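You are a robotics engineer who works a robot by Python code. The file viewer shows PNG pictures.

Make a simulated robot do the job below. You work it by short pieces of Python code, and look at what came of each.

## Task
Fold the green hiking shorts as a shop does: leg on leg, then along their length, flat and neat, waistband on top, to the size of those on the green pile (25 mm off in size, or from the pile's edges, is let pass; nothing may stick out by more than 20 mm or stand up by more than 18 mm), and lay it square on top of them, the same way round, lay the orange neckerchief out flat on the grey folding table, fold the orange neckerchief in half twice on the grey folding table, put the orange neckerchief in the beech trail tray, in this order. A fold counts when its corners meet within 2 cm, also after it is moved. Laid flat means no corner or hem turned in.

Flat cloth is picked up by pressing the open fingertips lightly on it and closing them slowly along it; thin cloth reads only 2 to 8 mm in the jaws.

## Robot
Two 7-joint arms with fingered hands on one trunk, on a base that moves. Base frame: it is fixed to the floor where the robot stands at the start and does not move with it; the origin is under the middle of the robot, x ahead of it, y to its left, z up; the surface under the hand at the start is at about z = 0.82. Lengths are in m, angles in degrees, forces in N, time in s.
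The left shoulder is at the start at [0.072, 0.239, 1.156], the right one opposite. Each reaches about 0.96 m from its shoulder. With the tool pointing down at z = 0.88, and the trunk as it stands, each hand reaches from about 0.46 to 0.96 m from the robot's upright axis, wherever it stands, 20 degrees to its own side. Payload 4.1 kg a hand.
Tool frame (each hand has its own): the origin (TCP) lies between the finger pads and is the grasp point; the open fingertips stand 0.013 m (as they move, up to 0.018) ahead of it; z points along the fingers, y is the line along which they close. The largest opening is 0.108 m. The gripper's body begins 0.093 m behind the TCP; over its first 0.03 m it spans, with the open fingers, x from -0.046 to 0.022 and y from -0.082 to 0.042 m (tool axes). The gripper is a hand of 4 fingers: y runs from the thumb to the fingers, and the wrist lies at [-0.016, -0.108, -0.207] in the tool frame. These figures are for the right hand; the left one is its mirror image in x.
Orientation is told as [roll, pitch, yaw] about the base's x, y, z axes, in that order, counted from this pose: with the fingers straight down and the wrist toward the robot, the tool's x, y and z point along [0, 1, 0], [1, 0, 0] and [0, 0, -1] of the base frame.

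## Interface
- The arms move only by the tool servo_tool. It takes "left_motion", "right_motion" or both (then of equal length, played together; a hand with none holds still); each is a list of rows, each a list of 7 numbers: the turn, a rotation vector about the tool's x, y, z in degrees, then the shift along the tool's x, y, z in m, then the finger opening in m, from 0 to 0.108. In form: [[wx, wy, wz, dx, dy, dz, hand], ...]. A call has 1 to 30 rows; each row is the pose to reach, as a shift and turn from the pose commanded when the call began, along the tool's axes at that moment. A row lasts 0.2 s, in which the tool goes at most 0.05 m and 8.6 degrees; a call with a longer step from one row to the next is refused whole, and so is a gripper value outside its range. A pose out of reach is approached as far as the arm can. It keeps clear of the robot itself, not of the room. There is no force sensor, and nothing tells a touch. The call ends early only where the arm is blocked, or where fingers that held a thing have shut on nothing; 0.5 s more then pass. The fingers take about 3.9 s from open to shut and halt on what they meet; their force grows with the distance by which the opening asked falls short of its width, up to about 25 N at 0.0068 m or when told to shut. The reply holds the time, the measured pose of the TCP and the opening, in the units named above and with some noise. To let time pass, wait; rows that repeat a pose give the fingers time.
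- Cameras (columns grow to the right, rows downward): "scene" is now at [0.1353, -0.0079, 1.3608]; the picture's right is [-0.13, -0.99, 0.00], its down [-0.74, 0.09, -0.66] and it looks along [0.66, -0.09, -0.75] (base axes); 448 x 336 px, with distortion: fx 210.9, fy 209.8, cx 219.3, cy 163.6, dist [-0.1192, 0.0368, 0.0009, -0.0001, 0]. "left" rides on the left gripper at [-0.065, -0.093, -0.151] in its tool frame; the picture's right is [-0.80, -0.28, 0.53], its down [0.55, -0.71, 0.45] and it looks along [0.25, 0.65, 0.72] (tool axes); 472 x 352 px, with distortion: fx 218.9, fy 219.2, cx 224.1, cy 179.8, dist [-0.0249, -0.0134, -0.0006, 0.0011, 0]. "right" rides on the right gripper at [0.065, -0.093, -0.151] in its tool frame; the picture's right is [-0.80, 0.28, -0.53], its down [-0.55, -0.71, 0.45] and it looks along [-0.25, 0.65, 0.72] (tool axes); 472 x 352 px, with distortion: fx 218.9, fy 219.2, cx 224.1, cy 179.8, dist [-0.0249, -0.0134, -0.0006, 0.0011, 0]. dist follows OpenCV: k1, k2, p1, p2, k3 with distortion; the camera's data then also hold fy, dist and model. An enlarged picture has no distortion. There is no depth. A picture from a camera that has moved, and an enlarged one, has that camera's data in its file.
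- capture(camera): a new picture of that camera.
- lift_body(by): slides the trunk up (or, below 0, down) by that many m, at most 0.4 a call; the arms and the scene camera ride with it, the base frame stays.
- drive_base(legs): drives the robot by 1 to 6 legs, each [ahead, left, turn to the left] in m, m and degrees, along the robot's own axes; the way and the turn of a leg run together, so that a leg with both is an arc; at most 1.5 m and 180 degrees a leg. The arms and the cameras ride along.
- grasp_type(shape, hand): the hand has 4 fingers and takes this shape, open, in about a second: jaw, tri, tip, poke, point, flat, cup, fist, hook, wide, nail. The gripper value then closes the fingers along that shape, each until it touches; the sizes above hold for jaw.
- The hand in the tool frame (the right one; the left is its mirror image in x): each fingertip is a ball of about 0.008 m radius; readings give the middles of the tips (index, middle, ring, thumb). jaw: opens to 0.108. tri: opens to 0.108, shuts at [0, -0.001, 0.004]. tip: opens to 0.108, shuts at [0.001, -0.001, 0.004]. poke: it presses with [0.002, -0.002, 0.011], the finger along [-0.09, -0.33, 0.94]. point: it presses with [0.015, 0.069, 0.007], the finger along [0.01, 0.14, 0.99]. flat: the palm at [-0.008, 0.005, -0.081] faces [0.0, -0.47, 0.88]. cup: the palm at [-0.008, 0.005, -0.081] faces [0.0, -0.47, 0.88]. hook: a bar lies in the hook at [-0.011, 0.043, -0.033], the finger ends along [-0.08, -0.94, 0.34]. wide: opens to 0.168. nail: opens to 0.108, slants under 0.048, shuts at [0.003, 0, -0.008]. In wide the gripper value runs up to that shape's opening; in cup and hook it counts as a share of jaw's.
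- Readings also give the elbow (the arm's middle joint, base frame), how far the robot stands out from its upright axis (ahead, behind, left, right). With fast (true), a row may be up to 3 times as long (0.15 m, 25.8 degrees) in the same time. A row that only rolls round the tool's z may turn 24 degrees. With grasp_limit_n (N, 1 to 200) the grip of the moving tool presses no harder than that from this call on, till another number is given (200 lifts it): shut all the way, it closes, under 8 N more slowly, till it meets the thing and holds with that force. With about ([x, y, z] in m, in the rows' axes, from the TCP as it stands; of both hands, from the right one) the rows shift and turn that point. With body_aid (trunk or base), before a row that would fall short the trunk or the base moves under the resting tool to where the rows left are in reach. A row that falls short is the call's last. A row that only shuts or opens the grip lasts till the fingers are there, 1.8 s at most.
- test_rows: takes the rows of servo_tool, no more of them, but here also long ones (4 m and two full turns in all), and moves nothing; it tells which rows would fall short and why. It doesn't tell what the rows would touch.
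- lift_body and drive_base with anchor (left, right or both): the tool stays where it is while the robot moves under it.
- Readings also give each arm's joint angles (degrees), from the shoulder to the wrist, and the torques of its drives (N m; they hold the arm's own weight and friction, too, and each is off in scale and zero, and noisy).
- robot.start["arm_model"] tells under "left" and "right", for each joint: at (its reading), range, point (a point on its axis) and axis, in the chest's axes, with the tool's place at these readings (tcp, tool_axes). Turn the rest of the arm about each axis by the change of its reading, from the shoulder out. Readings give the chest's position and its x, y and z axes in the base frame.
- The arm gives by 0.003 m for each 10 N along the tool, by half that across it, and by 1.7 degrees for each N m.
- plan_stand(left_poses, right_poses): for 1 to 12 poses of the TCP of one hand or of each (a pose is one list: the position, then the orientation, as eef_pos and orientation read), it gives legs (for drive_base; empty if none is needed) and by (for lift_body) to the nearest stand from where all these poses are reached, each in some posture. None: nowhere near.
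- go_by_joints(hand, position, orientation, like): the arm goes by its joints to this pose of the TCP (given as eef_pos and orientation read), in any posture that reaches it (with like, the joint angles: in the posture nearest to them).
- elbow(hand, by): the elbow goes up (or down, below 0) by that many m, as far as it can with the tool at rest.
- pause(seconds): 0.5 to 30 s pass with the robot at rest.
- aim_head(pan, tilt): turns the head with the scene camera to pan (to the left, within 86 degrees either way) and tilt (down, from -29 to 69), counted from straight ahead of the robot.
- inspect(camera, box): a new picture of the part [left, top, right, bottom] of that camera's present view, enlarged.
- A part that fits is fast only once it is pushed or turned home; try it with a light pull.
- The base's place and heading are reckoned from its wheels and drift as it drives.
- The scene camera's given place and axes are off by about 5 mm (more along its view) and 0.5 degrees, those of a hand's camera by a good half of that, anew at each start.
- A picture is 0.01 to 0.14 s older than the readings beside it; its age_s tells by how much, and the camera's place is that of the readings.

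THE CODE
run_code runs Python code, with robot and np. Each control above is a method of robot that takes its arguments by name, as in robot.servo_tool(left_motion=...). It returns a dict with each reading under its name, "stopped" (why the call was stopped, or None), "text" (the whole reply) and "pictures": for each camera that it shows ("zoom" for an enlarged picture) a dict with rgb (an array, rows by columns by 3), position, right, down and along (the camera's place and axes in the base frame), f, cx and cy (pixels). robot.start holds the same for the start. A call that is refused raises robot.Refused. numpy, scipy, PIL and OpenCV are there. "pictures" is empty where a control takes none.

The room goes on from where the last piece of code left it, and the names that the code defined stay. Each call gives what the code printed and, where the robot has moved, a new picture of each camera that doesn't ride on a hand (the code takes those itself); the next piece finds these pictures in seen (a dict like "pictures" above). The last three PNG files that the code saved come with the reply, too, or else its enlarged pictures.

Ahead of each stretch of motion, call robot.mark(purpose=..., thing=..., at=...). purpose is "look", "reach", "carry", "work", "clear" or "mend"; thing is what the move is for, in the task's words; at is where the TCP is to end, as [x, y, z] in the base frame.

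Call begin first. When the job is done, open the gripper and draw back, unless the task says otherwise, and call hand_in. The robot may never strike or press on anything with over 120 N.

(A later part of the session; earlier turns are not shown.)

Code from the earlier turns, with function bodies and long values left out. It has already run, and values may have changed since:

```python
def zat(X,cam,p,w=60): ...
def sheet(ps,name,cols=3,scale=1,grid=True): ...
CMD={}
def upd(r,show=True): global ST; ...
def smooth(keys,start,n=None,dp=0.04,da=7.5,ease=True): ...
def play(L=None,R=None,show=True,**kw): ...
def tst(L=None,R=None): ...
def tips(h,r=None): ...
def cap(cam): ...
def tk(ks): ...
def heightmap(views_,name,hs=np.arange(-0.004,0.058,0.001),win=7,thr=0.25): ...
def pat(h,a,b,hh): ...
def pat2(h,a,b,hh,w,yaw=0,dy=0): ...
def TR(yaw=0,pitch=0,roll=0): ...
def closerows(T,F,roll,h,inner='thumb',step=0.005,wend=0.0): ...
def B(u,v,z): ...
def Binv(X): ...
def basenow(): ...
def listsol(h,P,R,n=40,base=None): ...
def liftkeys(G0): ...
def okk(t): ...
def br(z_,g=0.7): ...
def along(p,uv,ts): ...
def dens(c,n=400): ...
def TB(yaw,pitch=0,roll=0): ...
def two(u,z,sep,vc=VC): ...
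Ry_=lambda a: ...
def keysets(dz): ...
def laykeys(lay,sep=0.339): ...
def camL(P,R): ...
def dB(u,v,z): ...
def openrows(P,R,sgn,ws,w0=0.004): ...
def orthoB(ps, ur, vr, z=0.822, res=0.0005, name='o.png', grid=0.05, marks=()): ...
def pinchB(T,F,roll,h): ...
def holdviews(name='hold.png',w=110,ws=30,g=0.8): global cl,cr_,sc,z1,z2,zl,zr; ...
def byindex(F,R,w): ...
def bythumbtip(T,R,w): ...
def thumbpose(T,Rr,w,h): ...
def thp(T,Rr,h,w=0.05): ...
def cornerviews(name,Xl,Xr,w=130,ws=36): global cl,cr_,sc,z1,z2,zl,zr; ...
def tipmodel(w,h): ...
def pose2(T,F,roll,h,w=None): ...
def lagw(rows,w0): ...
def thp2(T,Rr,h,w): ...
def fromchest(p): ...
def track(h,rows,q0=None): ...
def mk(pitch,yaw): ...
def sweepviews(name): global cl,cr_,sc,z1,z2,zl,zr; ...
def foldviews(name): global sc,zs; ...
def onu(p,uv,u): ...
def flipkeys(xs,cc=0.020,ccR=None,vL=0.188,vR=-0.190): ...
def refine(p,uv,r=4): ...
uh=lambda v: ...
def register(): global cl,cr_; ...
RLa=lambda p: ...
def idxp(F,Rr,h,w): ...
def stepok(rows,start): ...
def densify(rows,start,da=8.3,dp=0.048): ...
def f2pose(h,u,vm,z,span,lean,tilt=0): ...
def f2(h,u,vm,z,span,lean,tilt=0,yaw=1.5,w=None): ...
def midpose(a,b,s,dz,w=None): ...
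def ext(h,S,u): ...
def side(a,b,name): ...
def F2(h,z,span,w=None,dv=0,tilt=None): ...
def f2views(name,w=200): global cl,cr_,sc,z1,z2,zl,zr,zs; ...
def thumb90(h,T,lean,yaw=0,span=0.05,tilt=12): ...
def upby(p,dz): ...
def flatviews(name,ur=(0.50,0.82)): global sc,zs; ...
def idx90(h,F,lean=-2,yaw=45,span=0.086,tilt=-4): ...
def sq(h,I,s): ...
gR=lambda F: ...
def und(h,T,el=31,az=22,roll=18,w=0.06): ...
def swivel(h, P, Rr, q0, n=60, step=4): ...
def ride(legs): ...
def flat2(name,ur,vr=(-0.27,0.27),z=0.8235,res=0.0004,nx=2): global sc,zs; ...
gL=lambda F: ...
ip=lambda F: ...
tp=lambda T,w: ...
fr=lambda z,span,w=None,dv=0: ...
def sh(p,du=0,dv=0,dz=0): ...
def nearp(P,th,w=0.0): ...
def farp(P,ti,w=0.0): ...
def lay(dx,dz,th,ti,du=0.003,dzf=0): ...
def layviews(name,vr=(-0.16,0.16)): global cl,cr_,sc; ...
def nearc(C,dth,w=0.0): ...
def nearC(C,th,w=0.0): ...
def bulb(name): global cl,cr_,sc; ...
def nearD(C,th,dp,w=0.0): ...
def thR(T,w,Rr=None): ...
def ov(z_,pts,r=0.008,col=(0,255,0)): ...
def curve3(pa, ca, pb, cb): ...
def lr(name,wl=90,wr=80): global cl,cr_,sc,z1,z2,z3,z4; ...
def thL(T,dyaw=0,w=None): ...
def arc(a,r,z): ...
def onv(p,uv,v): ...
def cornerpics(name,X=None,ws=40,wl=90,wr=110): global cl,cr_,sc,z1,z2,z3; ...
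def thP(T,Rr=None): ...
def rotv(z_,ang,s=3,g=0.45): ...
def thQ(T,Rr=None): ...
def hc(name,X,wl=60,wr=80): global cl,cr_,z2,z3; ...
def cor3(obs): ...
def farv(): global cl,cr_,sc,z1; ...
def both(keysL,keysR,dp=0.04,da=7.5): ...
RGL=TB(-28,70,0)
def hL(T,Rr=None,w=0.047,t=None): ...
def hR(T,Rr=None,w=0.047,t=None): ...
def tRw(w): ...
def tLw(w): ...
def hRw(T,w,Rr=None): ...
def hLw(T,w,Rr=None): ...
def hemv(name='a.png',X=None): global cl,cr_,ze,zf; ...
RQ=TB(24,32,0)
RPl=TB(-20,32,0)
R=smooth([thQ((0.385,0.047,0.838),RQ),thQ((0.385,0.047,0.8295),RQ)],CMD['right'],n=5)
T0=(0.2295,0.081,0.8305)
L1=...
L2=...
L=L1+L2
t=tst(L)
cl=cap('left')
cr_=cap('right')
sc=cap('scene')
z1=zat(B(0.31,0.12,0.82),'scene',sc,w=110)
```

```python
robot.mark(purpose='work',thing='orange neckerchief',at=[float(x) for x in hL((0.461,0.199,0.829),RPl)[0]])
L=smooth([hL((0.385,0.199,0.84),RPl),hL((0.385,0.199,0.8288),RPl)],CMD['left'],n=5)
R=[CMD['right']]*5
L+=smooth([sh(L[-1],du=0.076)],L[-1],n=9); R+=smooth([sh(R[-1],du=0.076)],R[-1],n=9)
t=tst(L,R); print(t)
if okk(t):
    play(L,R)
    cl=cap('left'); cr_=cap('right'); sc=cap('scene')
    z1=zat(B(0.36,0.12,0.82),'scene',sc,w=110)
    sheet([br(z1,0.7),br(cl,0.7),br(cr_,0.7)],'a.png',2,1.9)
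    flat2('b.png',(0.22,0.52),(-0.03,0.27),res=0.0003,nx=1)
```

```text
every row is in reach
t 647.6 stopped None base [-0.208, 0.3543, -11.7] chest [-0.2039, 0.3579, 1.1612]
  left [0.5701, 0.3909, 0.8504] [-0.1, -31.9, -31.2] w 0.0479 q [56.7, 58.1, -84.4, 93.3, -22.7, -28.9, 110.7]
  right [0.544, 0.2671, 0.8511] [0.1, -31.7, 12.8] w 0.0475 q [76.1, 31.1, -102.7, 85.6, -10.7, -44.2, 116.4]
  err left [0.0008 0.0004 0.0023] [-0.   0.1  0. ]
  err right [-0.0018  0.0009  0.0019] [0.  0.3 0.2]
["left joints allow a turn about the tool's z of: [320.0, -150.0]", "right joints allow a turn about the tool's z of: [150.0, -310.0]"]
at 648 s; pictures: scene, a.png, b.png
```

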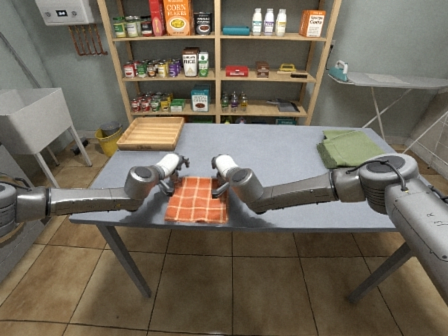

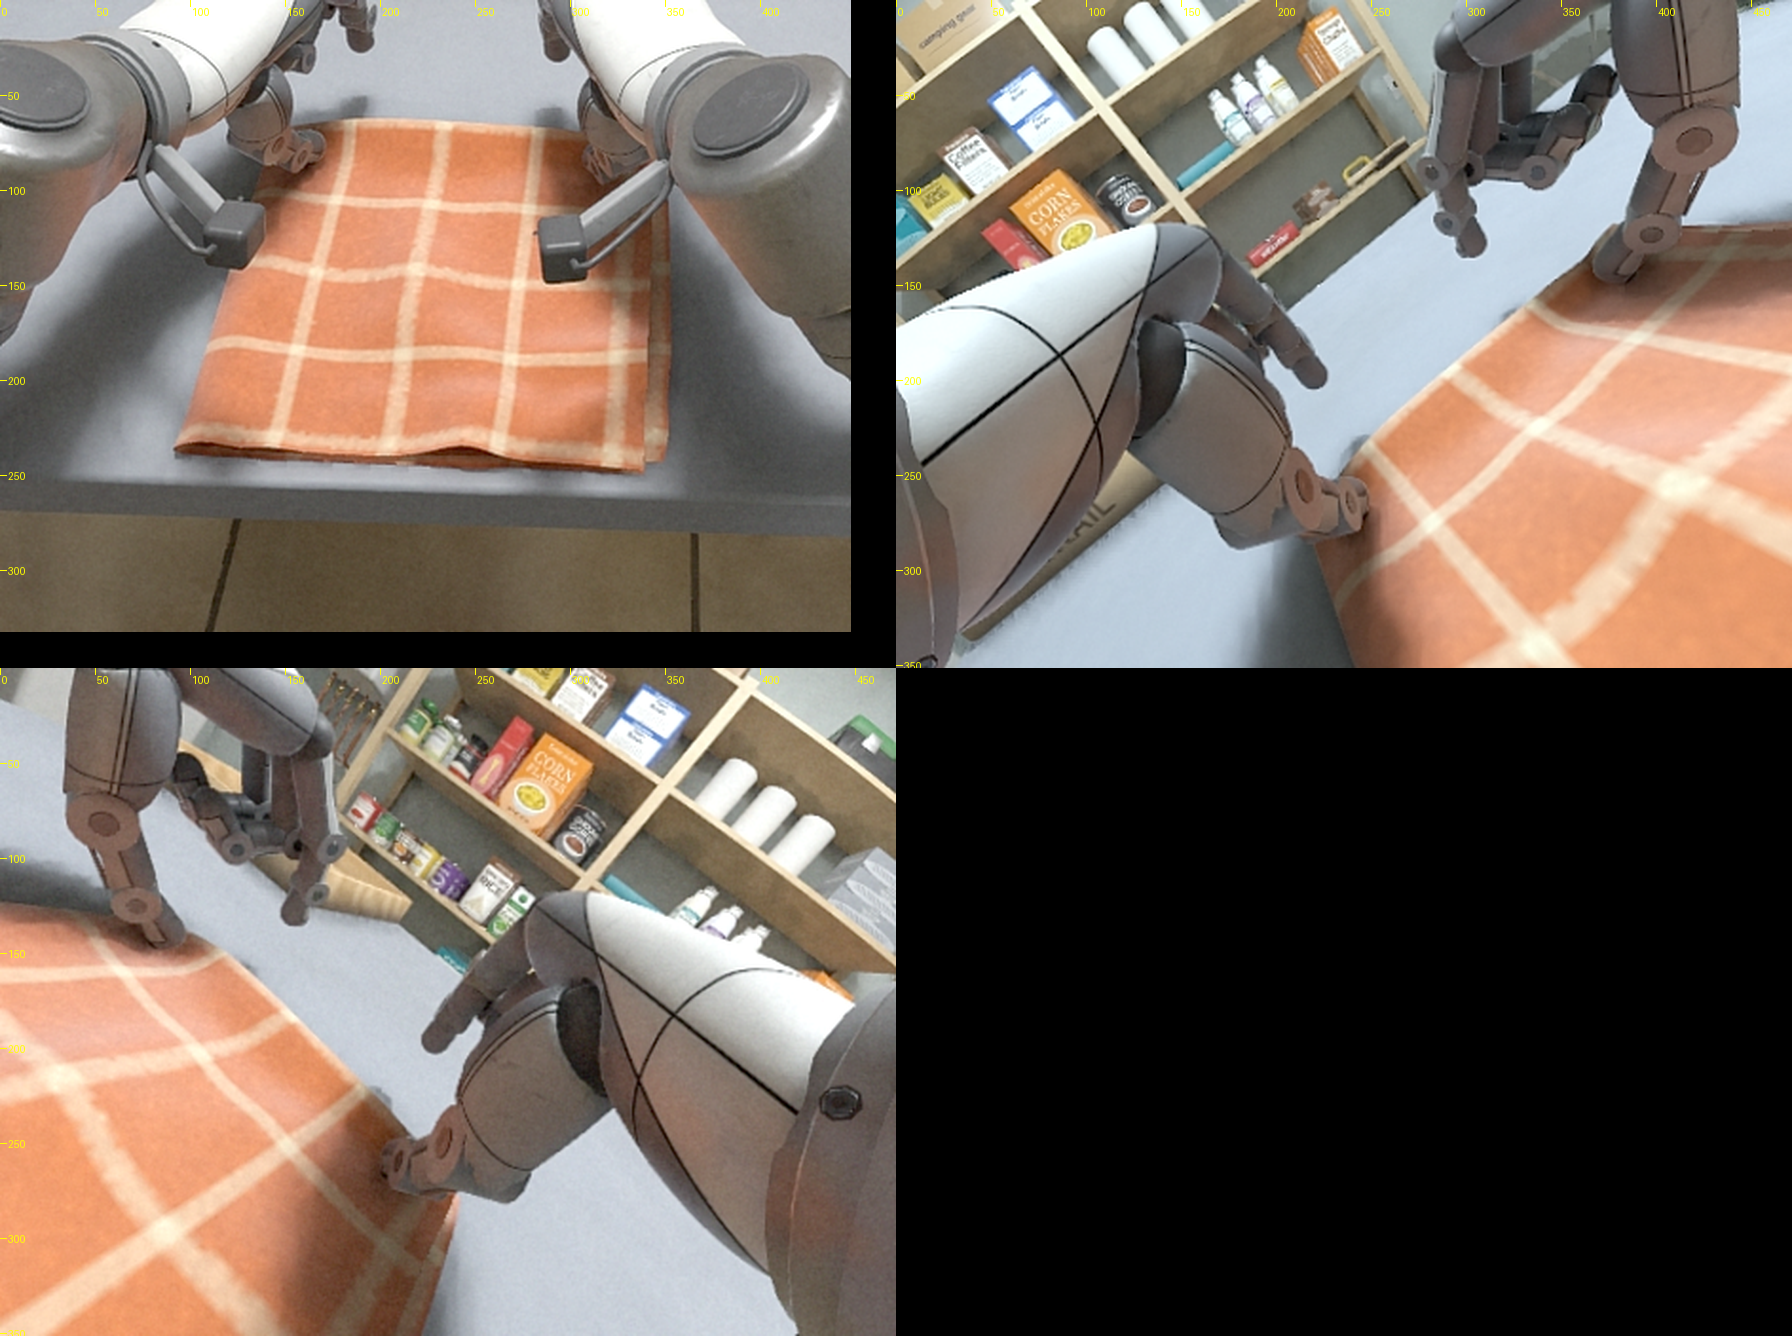

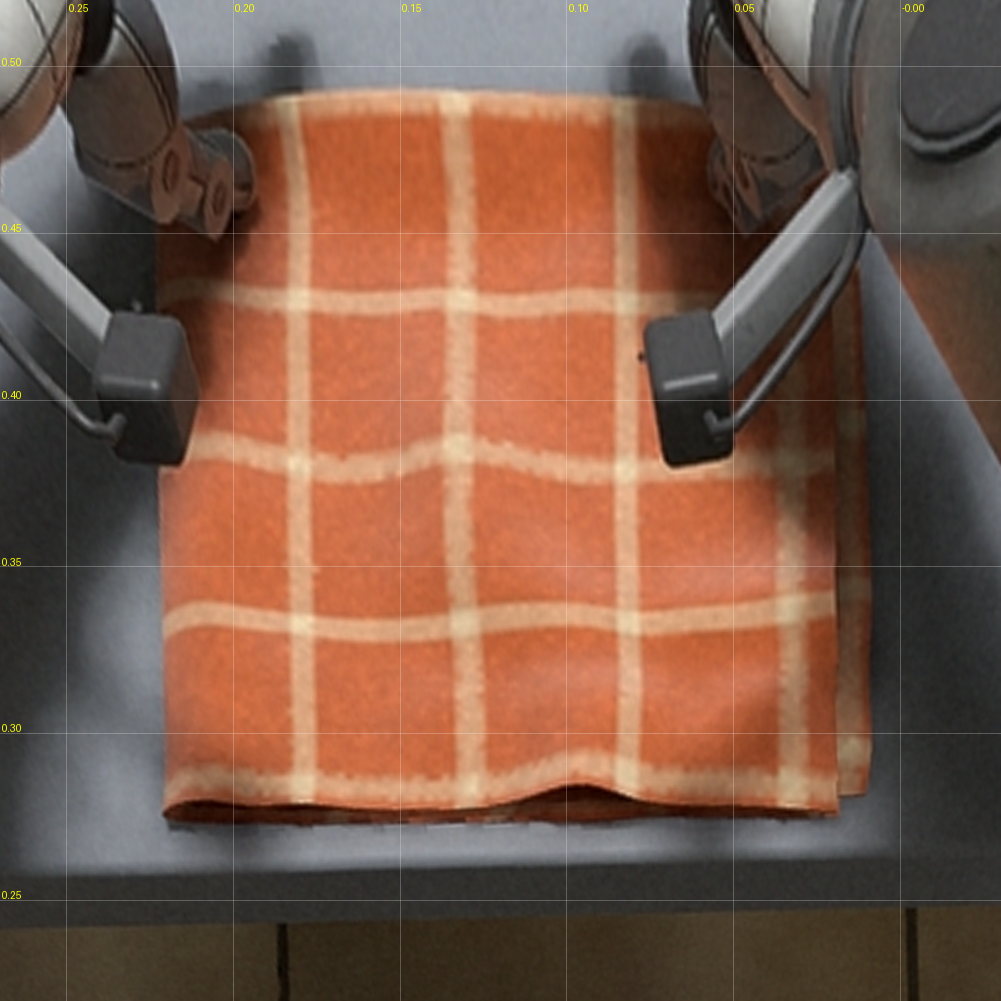

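```python
robot.mark(purpose='clear',thing='orange neckerchief',at=[float(x) for x in hL((0.45,0.205,0.895),RPl)[0]])
L,R=both([upby(CMD['left'],0.02),hL((0.45,0.205,0.895),RPl)],[upby(CMD['right'],0.02),thQ((0.45,0.035,0.895),RQ)],dp=0.02)
t=tst(L,R); print(t)
if okk(t):
    play(L,R)
    upd(robot.pause(seconds=1.0))
    sc=cap('scene'); z1=zat(B(0.282,0.02,0.822),'scene',sc,w=24); z4=zat(B(0.282,0.21,0.822),'scene',sc,w=24); z5=zat(B(0.38,0.12,0.82),'scene',sc,w=100); z6=zat(B(0.47,0.02,0.825),'scene',sc,w=24)
    sheet([br(z1,0.6),br(z4,0.6),br(z5,0.7),br(z6,0.6)],'a.png',2,1.9)
    flat2('b.png',(0.22,0.52),(-0.03,0.27),res=0.0003,nx=1)
```

```text
every row is in reach
t 648.9 stopped None base [-0.208, 0.3543, -11.7] chest [-0.202, 0.3577, 1.1615]
  left [0.5615, 0.399, 0.9142] [-0.2, -32.0, -31.1] w 0.0482 q [64.2, 64.6, -88.5, 102.4, -15.1, -31.6, 108.6]
  right [0.5321, 0.2565, 0.9142] [0.1, -31.9, 12.6] w 0.0485 q [82.3, 36.8, -103.1, 95.5, -4.7, -47.3, 114.3]
  err left [ 0.0018  0.0005 -0.0001] [-0.1  0.1  0.1]
  err right [-0.0005 -0.0001 -0.0005] [ 0.1  0.1 -0. ]
["left joints allow a turn about the tool's z of: [320.0, -130.0]", "right joints allow a turn about the tool's z of: [130.0, -310.0]"]
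t 649.9 stopped None base [-0.208, 0.3543, -11.7] chest [-0.2019, 0.3578, 1.1616]
  left [0.5617, 0.3988, 0.9133] [-0.1, -32.0, -31.2] w 0.0482 q [64.1, 64.5, -88.4, 102.2, -15.2, -31.6, 108.6]
  right [0.5321, 0.2568, 0.9134] [0.1, -31.9, 12.7] w 0.0485 q [82.3, 36.8, -103.2, 95.5, -4.8, -47.3, 114.3]
at 650 s; pictures: scene, a.png, b.png
```

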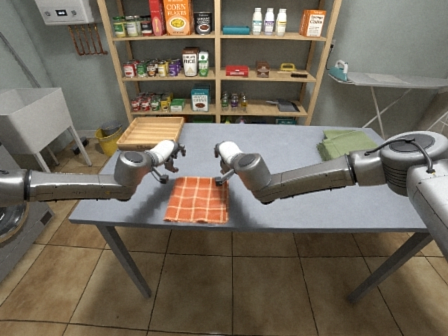

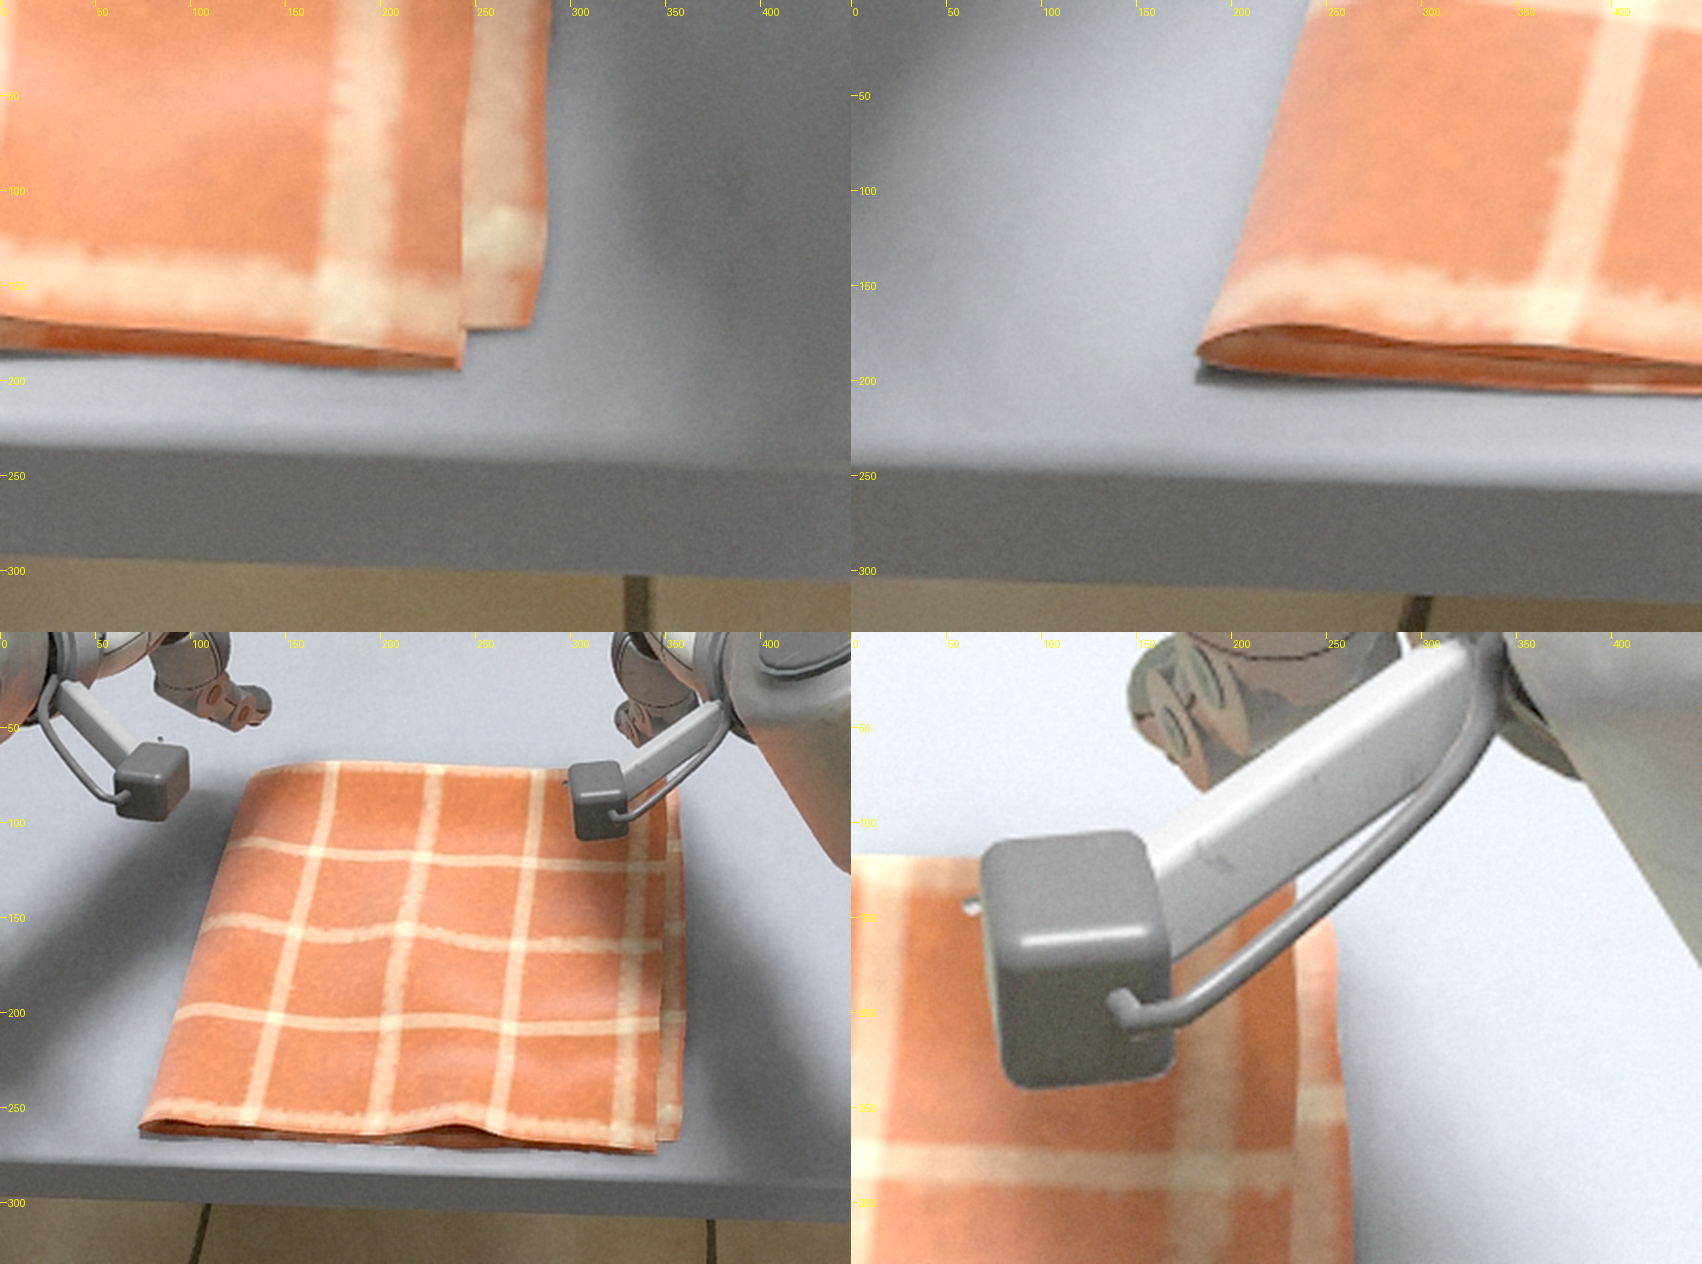

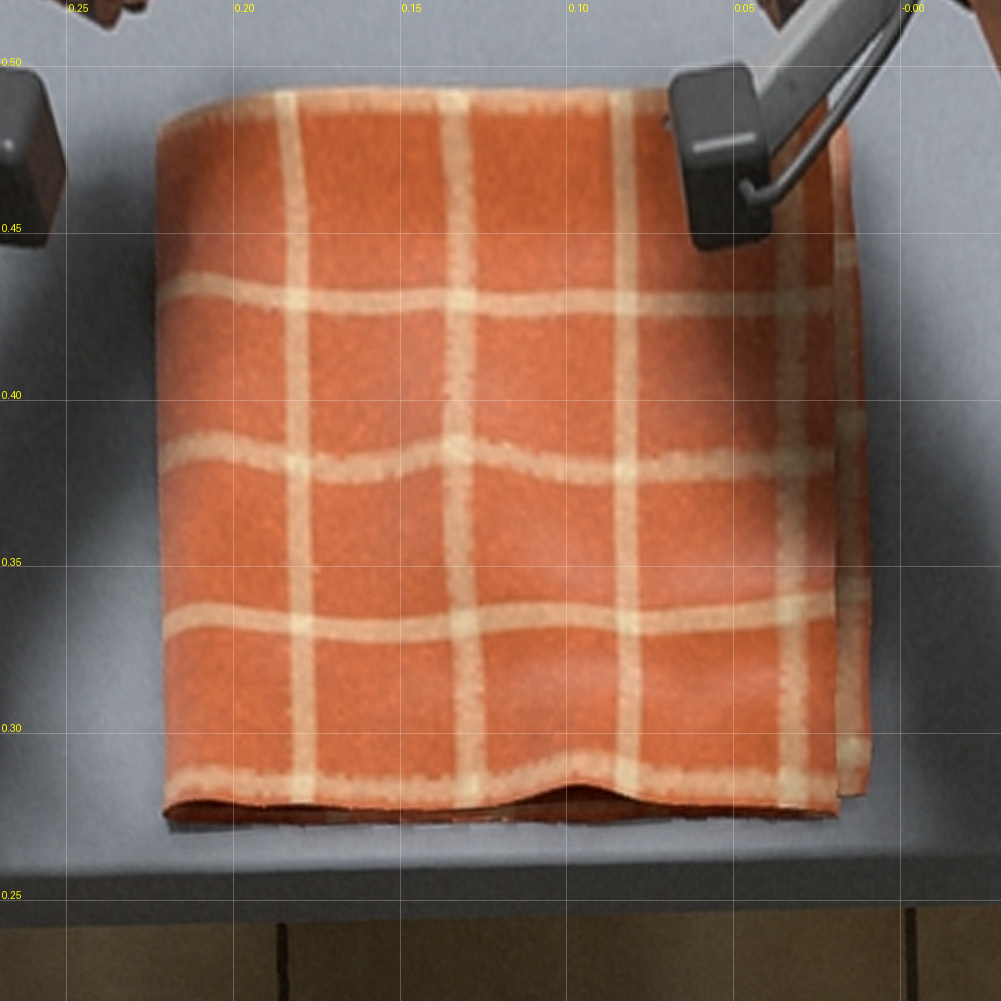

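```python
robot.mark(purpose='reach',thing='orange neckerchief',at=[float(x) for x in hL((0.324,0.196,0.829),RPl)[0]])
L,R=both([hL((0.355,0.199,0.878),RPl),hL((0.324,0.196,0.848),RPl)],[thQ((0.355,0.043,0.878),RQ),thQ((0.324,0.046,0.848),RQ)],dp=0.03)
L+=[hL((0.324,0.196,z),RPl) for z in (0.838,0.832,0.8288,0.8288)]
R+=[thQ((0.324,0.046,z),RQ) for z in (0.838,0.832,0.8290,0.8290)]
t=tst(L,R); print(t,len(L))
if okk(t):
    play(L,R)
    print([Binv(x).round(4) for x in (tips('left')[3],tips('right')[3])])
    cl=cap('left'); cr_=cap('right')
    za=zat(B(0.31,0.2,0.825),'left',cl,w=130); zb=zat(B(0.31,0.04,0.825),'right',cr_,w=130)
    sheet([br(za,0.7),br(zb,0.7)],'a.png',2,1.9)
```

```text
every row is in reach 10
t 652.3 stopped None base [-0.2081, 0.3543, -11.7] chest [-0.2042, 0.3581, 1.1612]
  left [0.4349, 0.4146, 0.8493] [-0.1, -31.9, -31.3] w 0.0472 q [50.9, 67.7, -89.2, 118.1, -29.2, -45.7, 111.3]
  right [0.4095, 0.2923, 0.8494] [0.0, -31.8, 12.7] w 0.0465 q [74.9, 34.6, -107.6, 110.8, -13.6, -67.1, 116.6]
  err left [0.0005 0.0002 0.0012] [-0.   0.1 -0.1]
  err right [-0.0017  0.0002  0.0007] [-0.   0.2  0. ]
["left joints allow a turn about the tool's z of: [320.0, -100.0]", "right joints allow a turn about the tool's z of: [90.0, -280.0]"]
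[array([0.3238, 0.1953, 0.8306]), array([0.3244, 0.049 , 0.8314])]
at 652 s; pictures: scene, a.png
```

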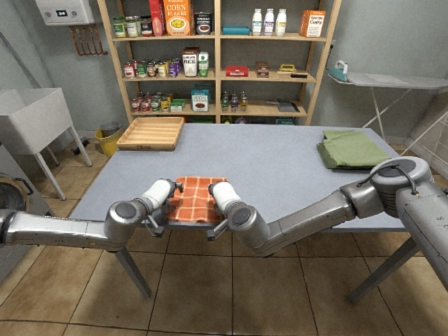

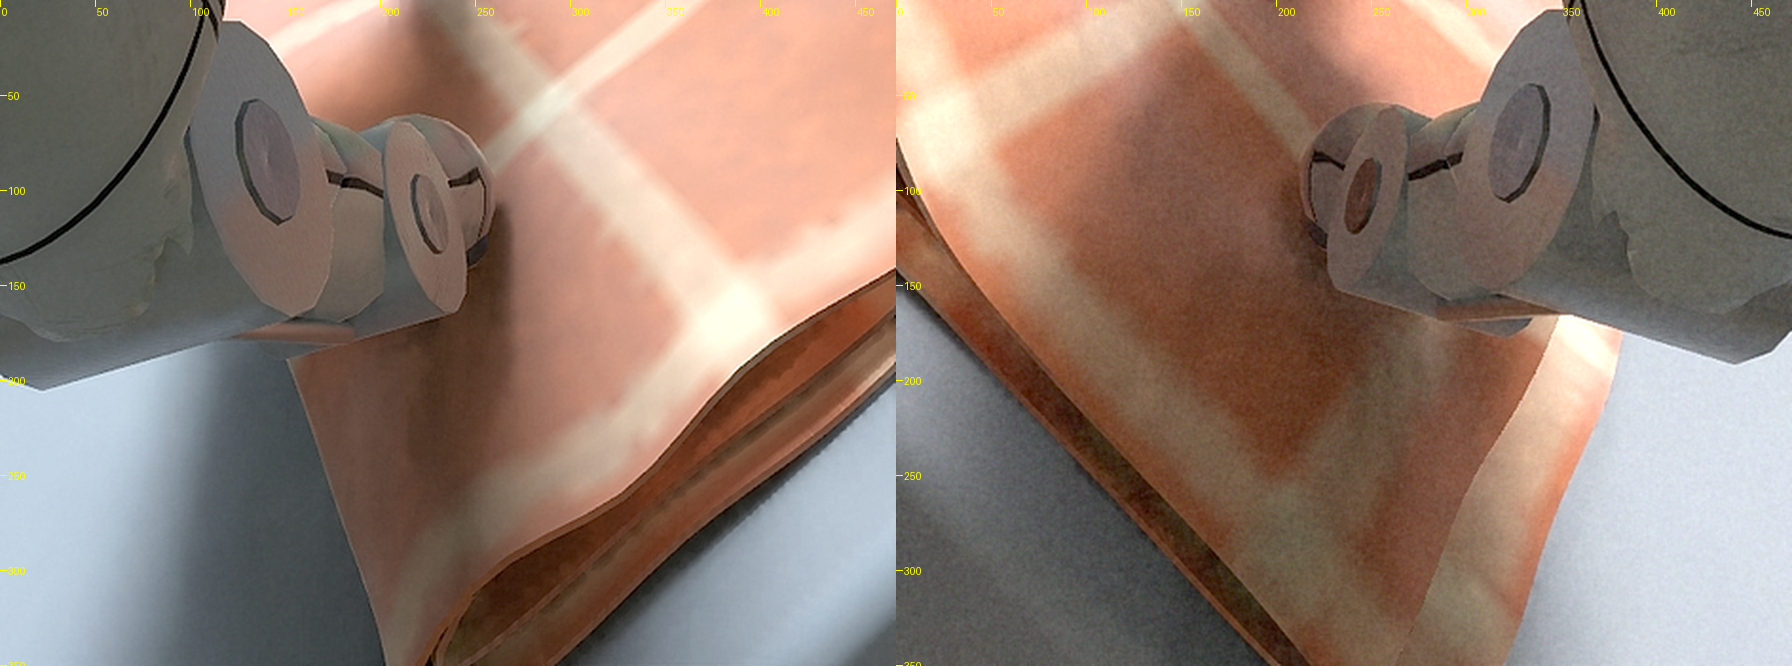

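```python
L=smooth([sh(CMD['left'],du=-0.018)],CMD['left'],n=3); R=smooth([sh(CMD['right'],du=-0.018)],CMD['right'],n=3)
play(L,R)
cl=cap('left'); cr_=cap('right')
za2=zat(B(0.292,0.2,0.825),'left',cl,w=130); zb2=zat(B(0.292,0.04,0.825),'right',cr_,w=130)
sheet([br(za,0.7),br(zb,0.7),br(za2,0.7),br(zb2,0.7)],'a.png',2,1.9)
```

```text
t 653.4 stopped None base [-0.208, 0.3543, -11.7] chest [-0.2034, 0.3581, 1.16]
  left [0.4194, 0.4179, 0.8495] [-0.1, -32.1, -31.2] w 0.0465 q [50.7, 68.7, -90.6, 120.7, -30.6, -47.8, 112.0]
  right [0.3938, 0.296, 0.8496] [0.1, -32.0, 12.6] w 0.0475 q [74.9, 34.4, -108.4, 113.5, -14.1, -70.2, 116.8]
  err left [ 0.0027 -0.      0.0014] [-0.1 -0.   0. ]
  err right [0.0002 0.0004 0.0009] [ 0.1  0.  -0. ]
["left joints allow a turn about the tool's z of: [320.0, -100.0]", "right joints allow a turn about the tool's z of: [70.0, -270.0]"]
at 653 s; pictures: scene, a.png
```

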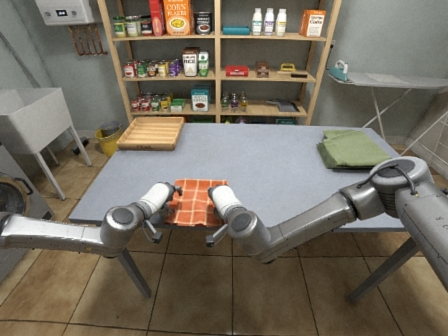

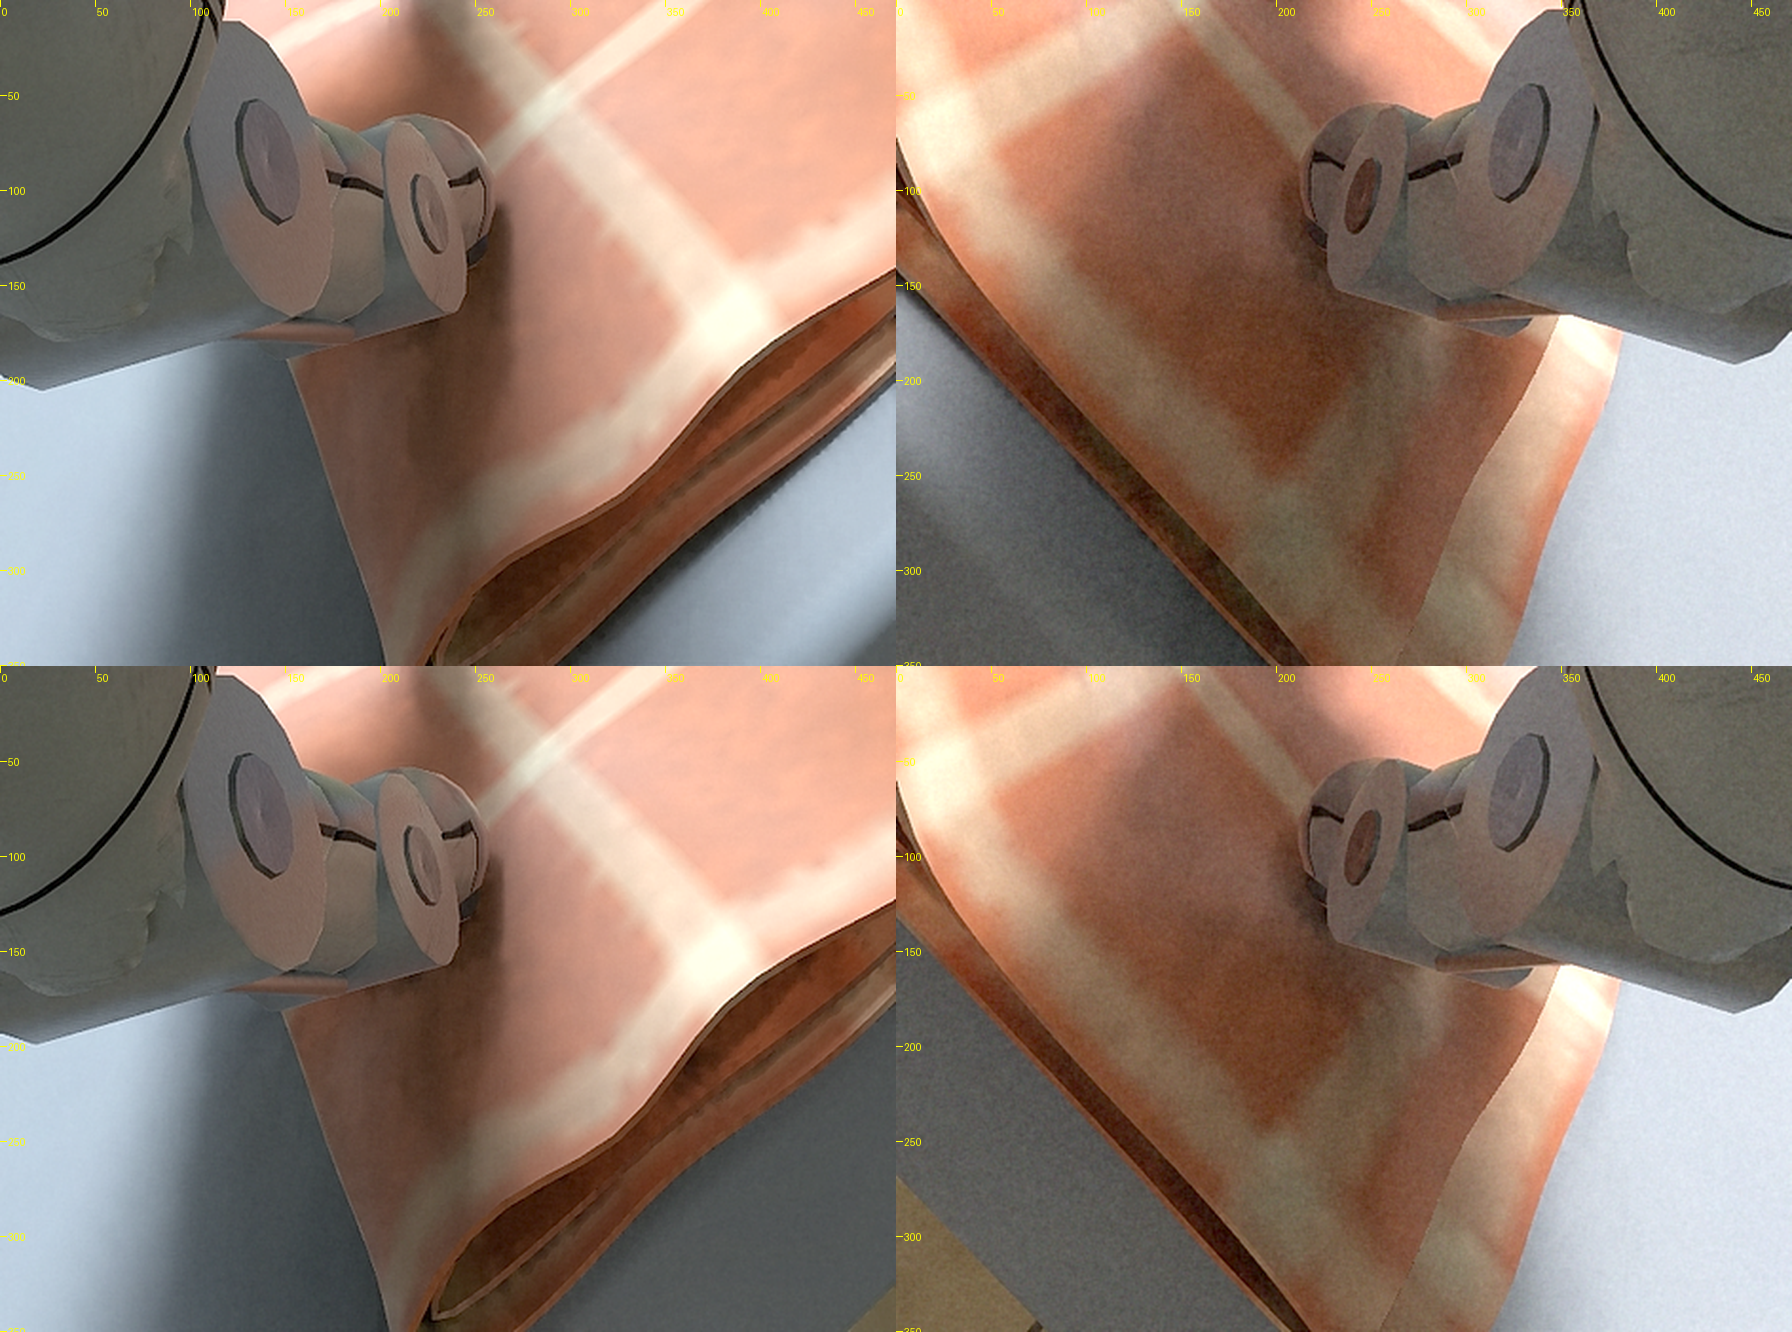

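```python
GL=TB(-17,70,0); GR=TB(17,70,0)
L0=smooth([sh(CMD['left'],du=-0.0305)],CMD['left'],n=4); R0=smooth([sh(CMD['right'],du=-0.0295)],CMD['right'],n=4)
L0+=[L0[-1],upby(L0[-1],0.006)]; R0+=[R0[-1],upby(R0[-1],0.006)]
kL=[hL((0.270,0.197,0.853),RPl),hL((0.222,0.201,0.862),TB(-19,46,0)),hL((0.188,0.205,0.828),TB(-17,62,0)),hL((0.198,0.205,0.790),GL)]
kR=[hR((0.270,0.045,0.853),RQ),hR((0.222,0.04,0.862),TB(21,46,0)),hR((0.188,0.034,0.828),TB(18,62,0)),hR((0.198,0.034,0.790),GR)]
n=max(len(smooth(kL,L0[-1])),len(smooth(kR,R0[-1])))
L=L0+smooth(kL,L0[-1],n=n); R=R0+smooth(kR,R0[-1],n=n)
t=tst(L,R); print(t,len(L))
print(robot.start['arm_model']['right'].keys() if isinstance(robot.start['arm_model']['right'],dict) else '')
am=robot.start['arm_model']
print([j['range'] for j in am['right']['joints']] if 'joints' in am['right'] else am['right'])
for h,S in(('left',L),('right',R)):
    for (q,lo,el),p in list(zip(track(h,S),S))[5::2]: print(h,q.round(0),round(lo,3),Binv(p[0]).round(3),Binv(el).round(2))
```

```text
every row is in reach 13
dict_keys(['at', 'range', 'point', 'axis', 'slides', 'tcp', 'tool_axes'])
{'at': [99.47, 33.95, -60.91, 74.92, -113.24, 89.68, -120.54], 'range': [[-66.0, 170.0], [-23.0, 147.0], [-147.0, 147.0], [2.0, 144.0], [-164.0, 164.0], [-115.0, 115.0], [-172.0, 172.0]], 'point': [[0.0657, -0.1678, 0.0002], [0.0871, -0.234, 0.0244], [0.1954, -0.2604, 0.0518], [0.4536, -0.2918, 0.1238], [0.524, -0.2157, 0.1614], [0.5708, 0.0106, 0.1962], [0.6042, 0.0108, 0.1525]], 'axis': [[-0.0011, -0.9559, 0.2937], [0.1681, -0.2897, -0.9422], [0.9436, -0.2294, 0.2389], [-0.2856, -0.1987, 0.9375], [0.4074, 0.8603, 0.3064], [-0.6844, 0.5098, -0.5213], [0.607, 0.0022, -0.7947]], 'slides': [False, False, False, False, False, False, False], 'tcp': [0.6804, 0.0274, -0.01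], 'tool_axes': [[0.0002, 1.0, 0.0029], [1.0, -0.0002, 0.0065], [0.0065, 0.0029, -1.0]]}
left [ 49.  71. -91. 126. -32. -51. 111.] 0.904 [0.297 0.184 0.854] [0.01 0.56 1.09]
left [ 45.  74. -90. 131. -41. -55. 114.] 0.911 [0.271 0.188 0.882] [-0.02  0.57  1.09]
left [ 32.  72. -89. 129. -68. -66. 124.] 0.847 [0.215 0.195 0.879] [-0.06  0.58  1.05]
left [ 26.  65. -89. 116. -86. -75. 133.] 0.758 [0.199 0.199 0.842] [-0.07  0.56  1.  ]
right [  75.   34. -109.  118.  -14.  -75.  116.] 0.866 [0.299 0.06  0.855] [ 0.18 -0.35  1.09]
right [  74.   33. -110.  124.  -20.  -85.  116.] 0.869 [0.271 0.055 0.882] [ 0.17 -0.35  1.08]
right [  66.   27. -117.  122.  -40. -103.  116.] 0.807 [0.216 0.046 0.879] [ 0.16 -0.32  1.02]
right [  60.   22. -123.  109.  -54. -111.  120.] 0.721 [0.201 0.041 0.842] [ 0.14 -0.3   0.97]
at 653 s; pictures: scene
```

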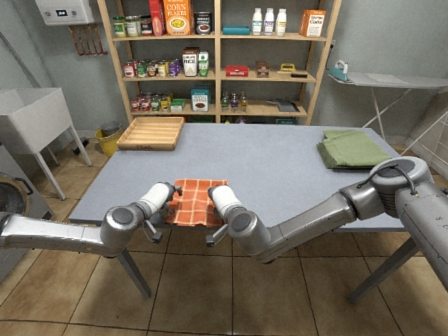

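```python
GL=TB(-19,70,0); GR=TB(21,70,0)
kL=[hL((0.270,0.197,0.853),RPl),hL((0.225,0.201,0.862),TB(-19,45,0)),hL((0.192,0.204,0.830),TB(-19,61,0)),hL((0.200,0.204,0.790),GL)]
kR=[hR((0.270,0.045,0.853),RQ),hR((0.225,0.04,0.862),TB(23,45,0)),hR((0.192,0.034,0.830),TB(22,61,0)),hR((0.200,0.034,0.790),GR)]
n=max(len(smooth(kL,L0[-1])),len(smooth(kR,R0[-1])))+2
L=L0+smooth(kL,L0[-1],n=n); R=R0+smooth(kR,R0[-1],n=n)
t=tst(L,R); print(t,len(L))
if okk(t):
    robot.mark(purpose='reach',thing='orange neckerchief',at=[float(x) for x in hLw((0.247,0.204,0.813),0,GL)[0]])
    play(L,R)
    cl=cap('left'); cr_=cap('right')
    za=zat(B(0.235,0.2,0.815),'left',cl,w=150); zb=zat(B(0.235,0.035,0.815),'right',cr_,w=150)
    sheet([br(za,0.55),br(zb,0.55),br(cl,0.7),br(cr_,0.7)],'a.png',2,1.9)
    flat2('b.png',(0.17,0.47),(-0.03,0.27),res=0.0003,nx=1)
    zt=zat(B(0.81,0.42,0.84),'scene',sc,w=84); sheet([zt],'c.png',1,3.5)
```

```text
every row is in reach 15
t 657.0 stopped None base [-0.208, 0.3543, -11.7] chest [-0.2041, 0.3583, 1.1604]
  left [0.3011, 0.455, 0.8201] [-0.1, -70.0, -30.5] w 0.0482 q [26.2, 61.9, -89.4, 108.0, -92.0, -77.0, 139.8]
  right [0.2704, 0.3008, 0.8195] [0.2, -70.0, 9.5] w 0.0488 q [49.6, 26.0, -113.6, 101.1, -68.3, -97.9, 120.8]
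  err left [ 0.0009 -0.0003 -0.0007] [-0.   0.  -0.3]
  err right [-0.0007  0.0006 -0.0012] [ 0.1  0.  -0. ]
["left joints allow a turn about the tool's z of: [110.0, -180.0]", "right joints allow a turn about the tool's z of: [130.0, -170.0]"]
at 657 s; pictures: scene, a.png, b.png, c.png
```

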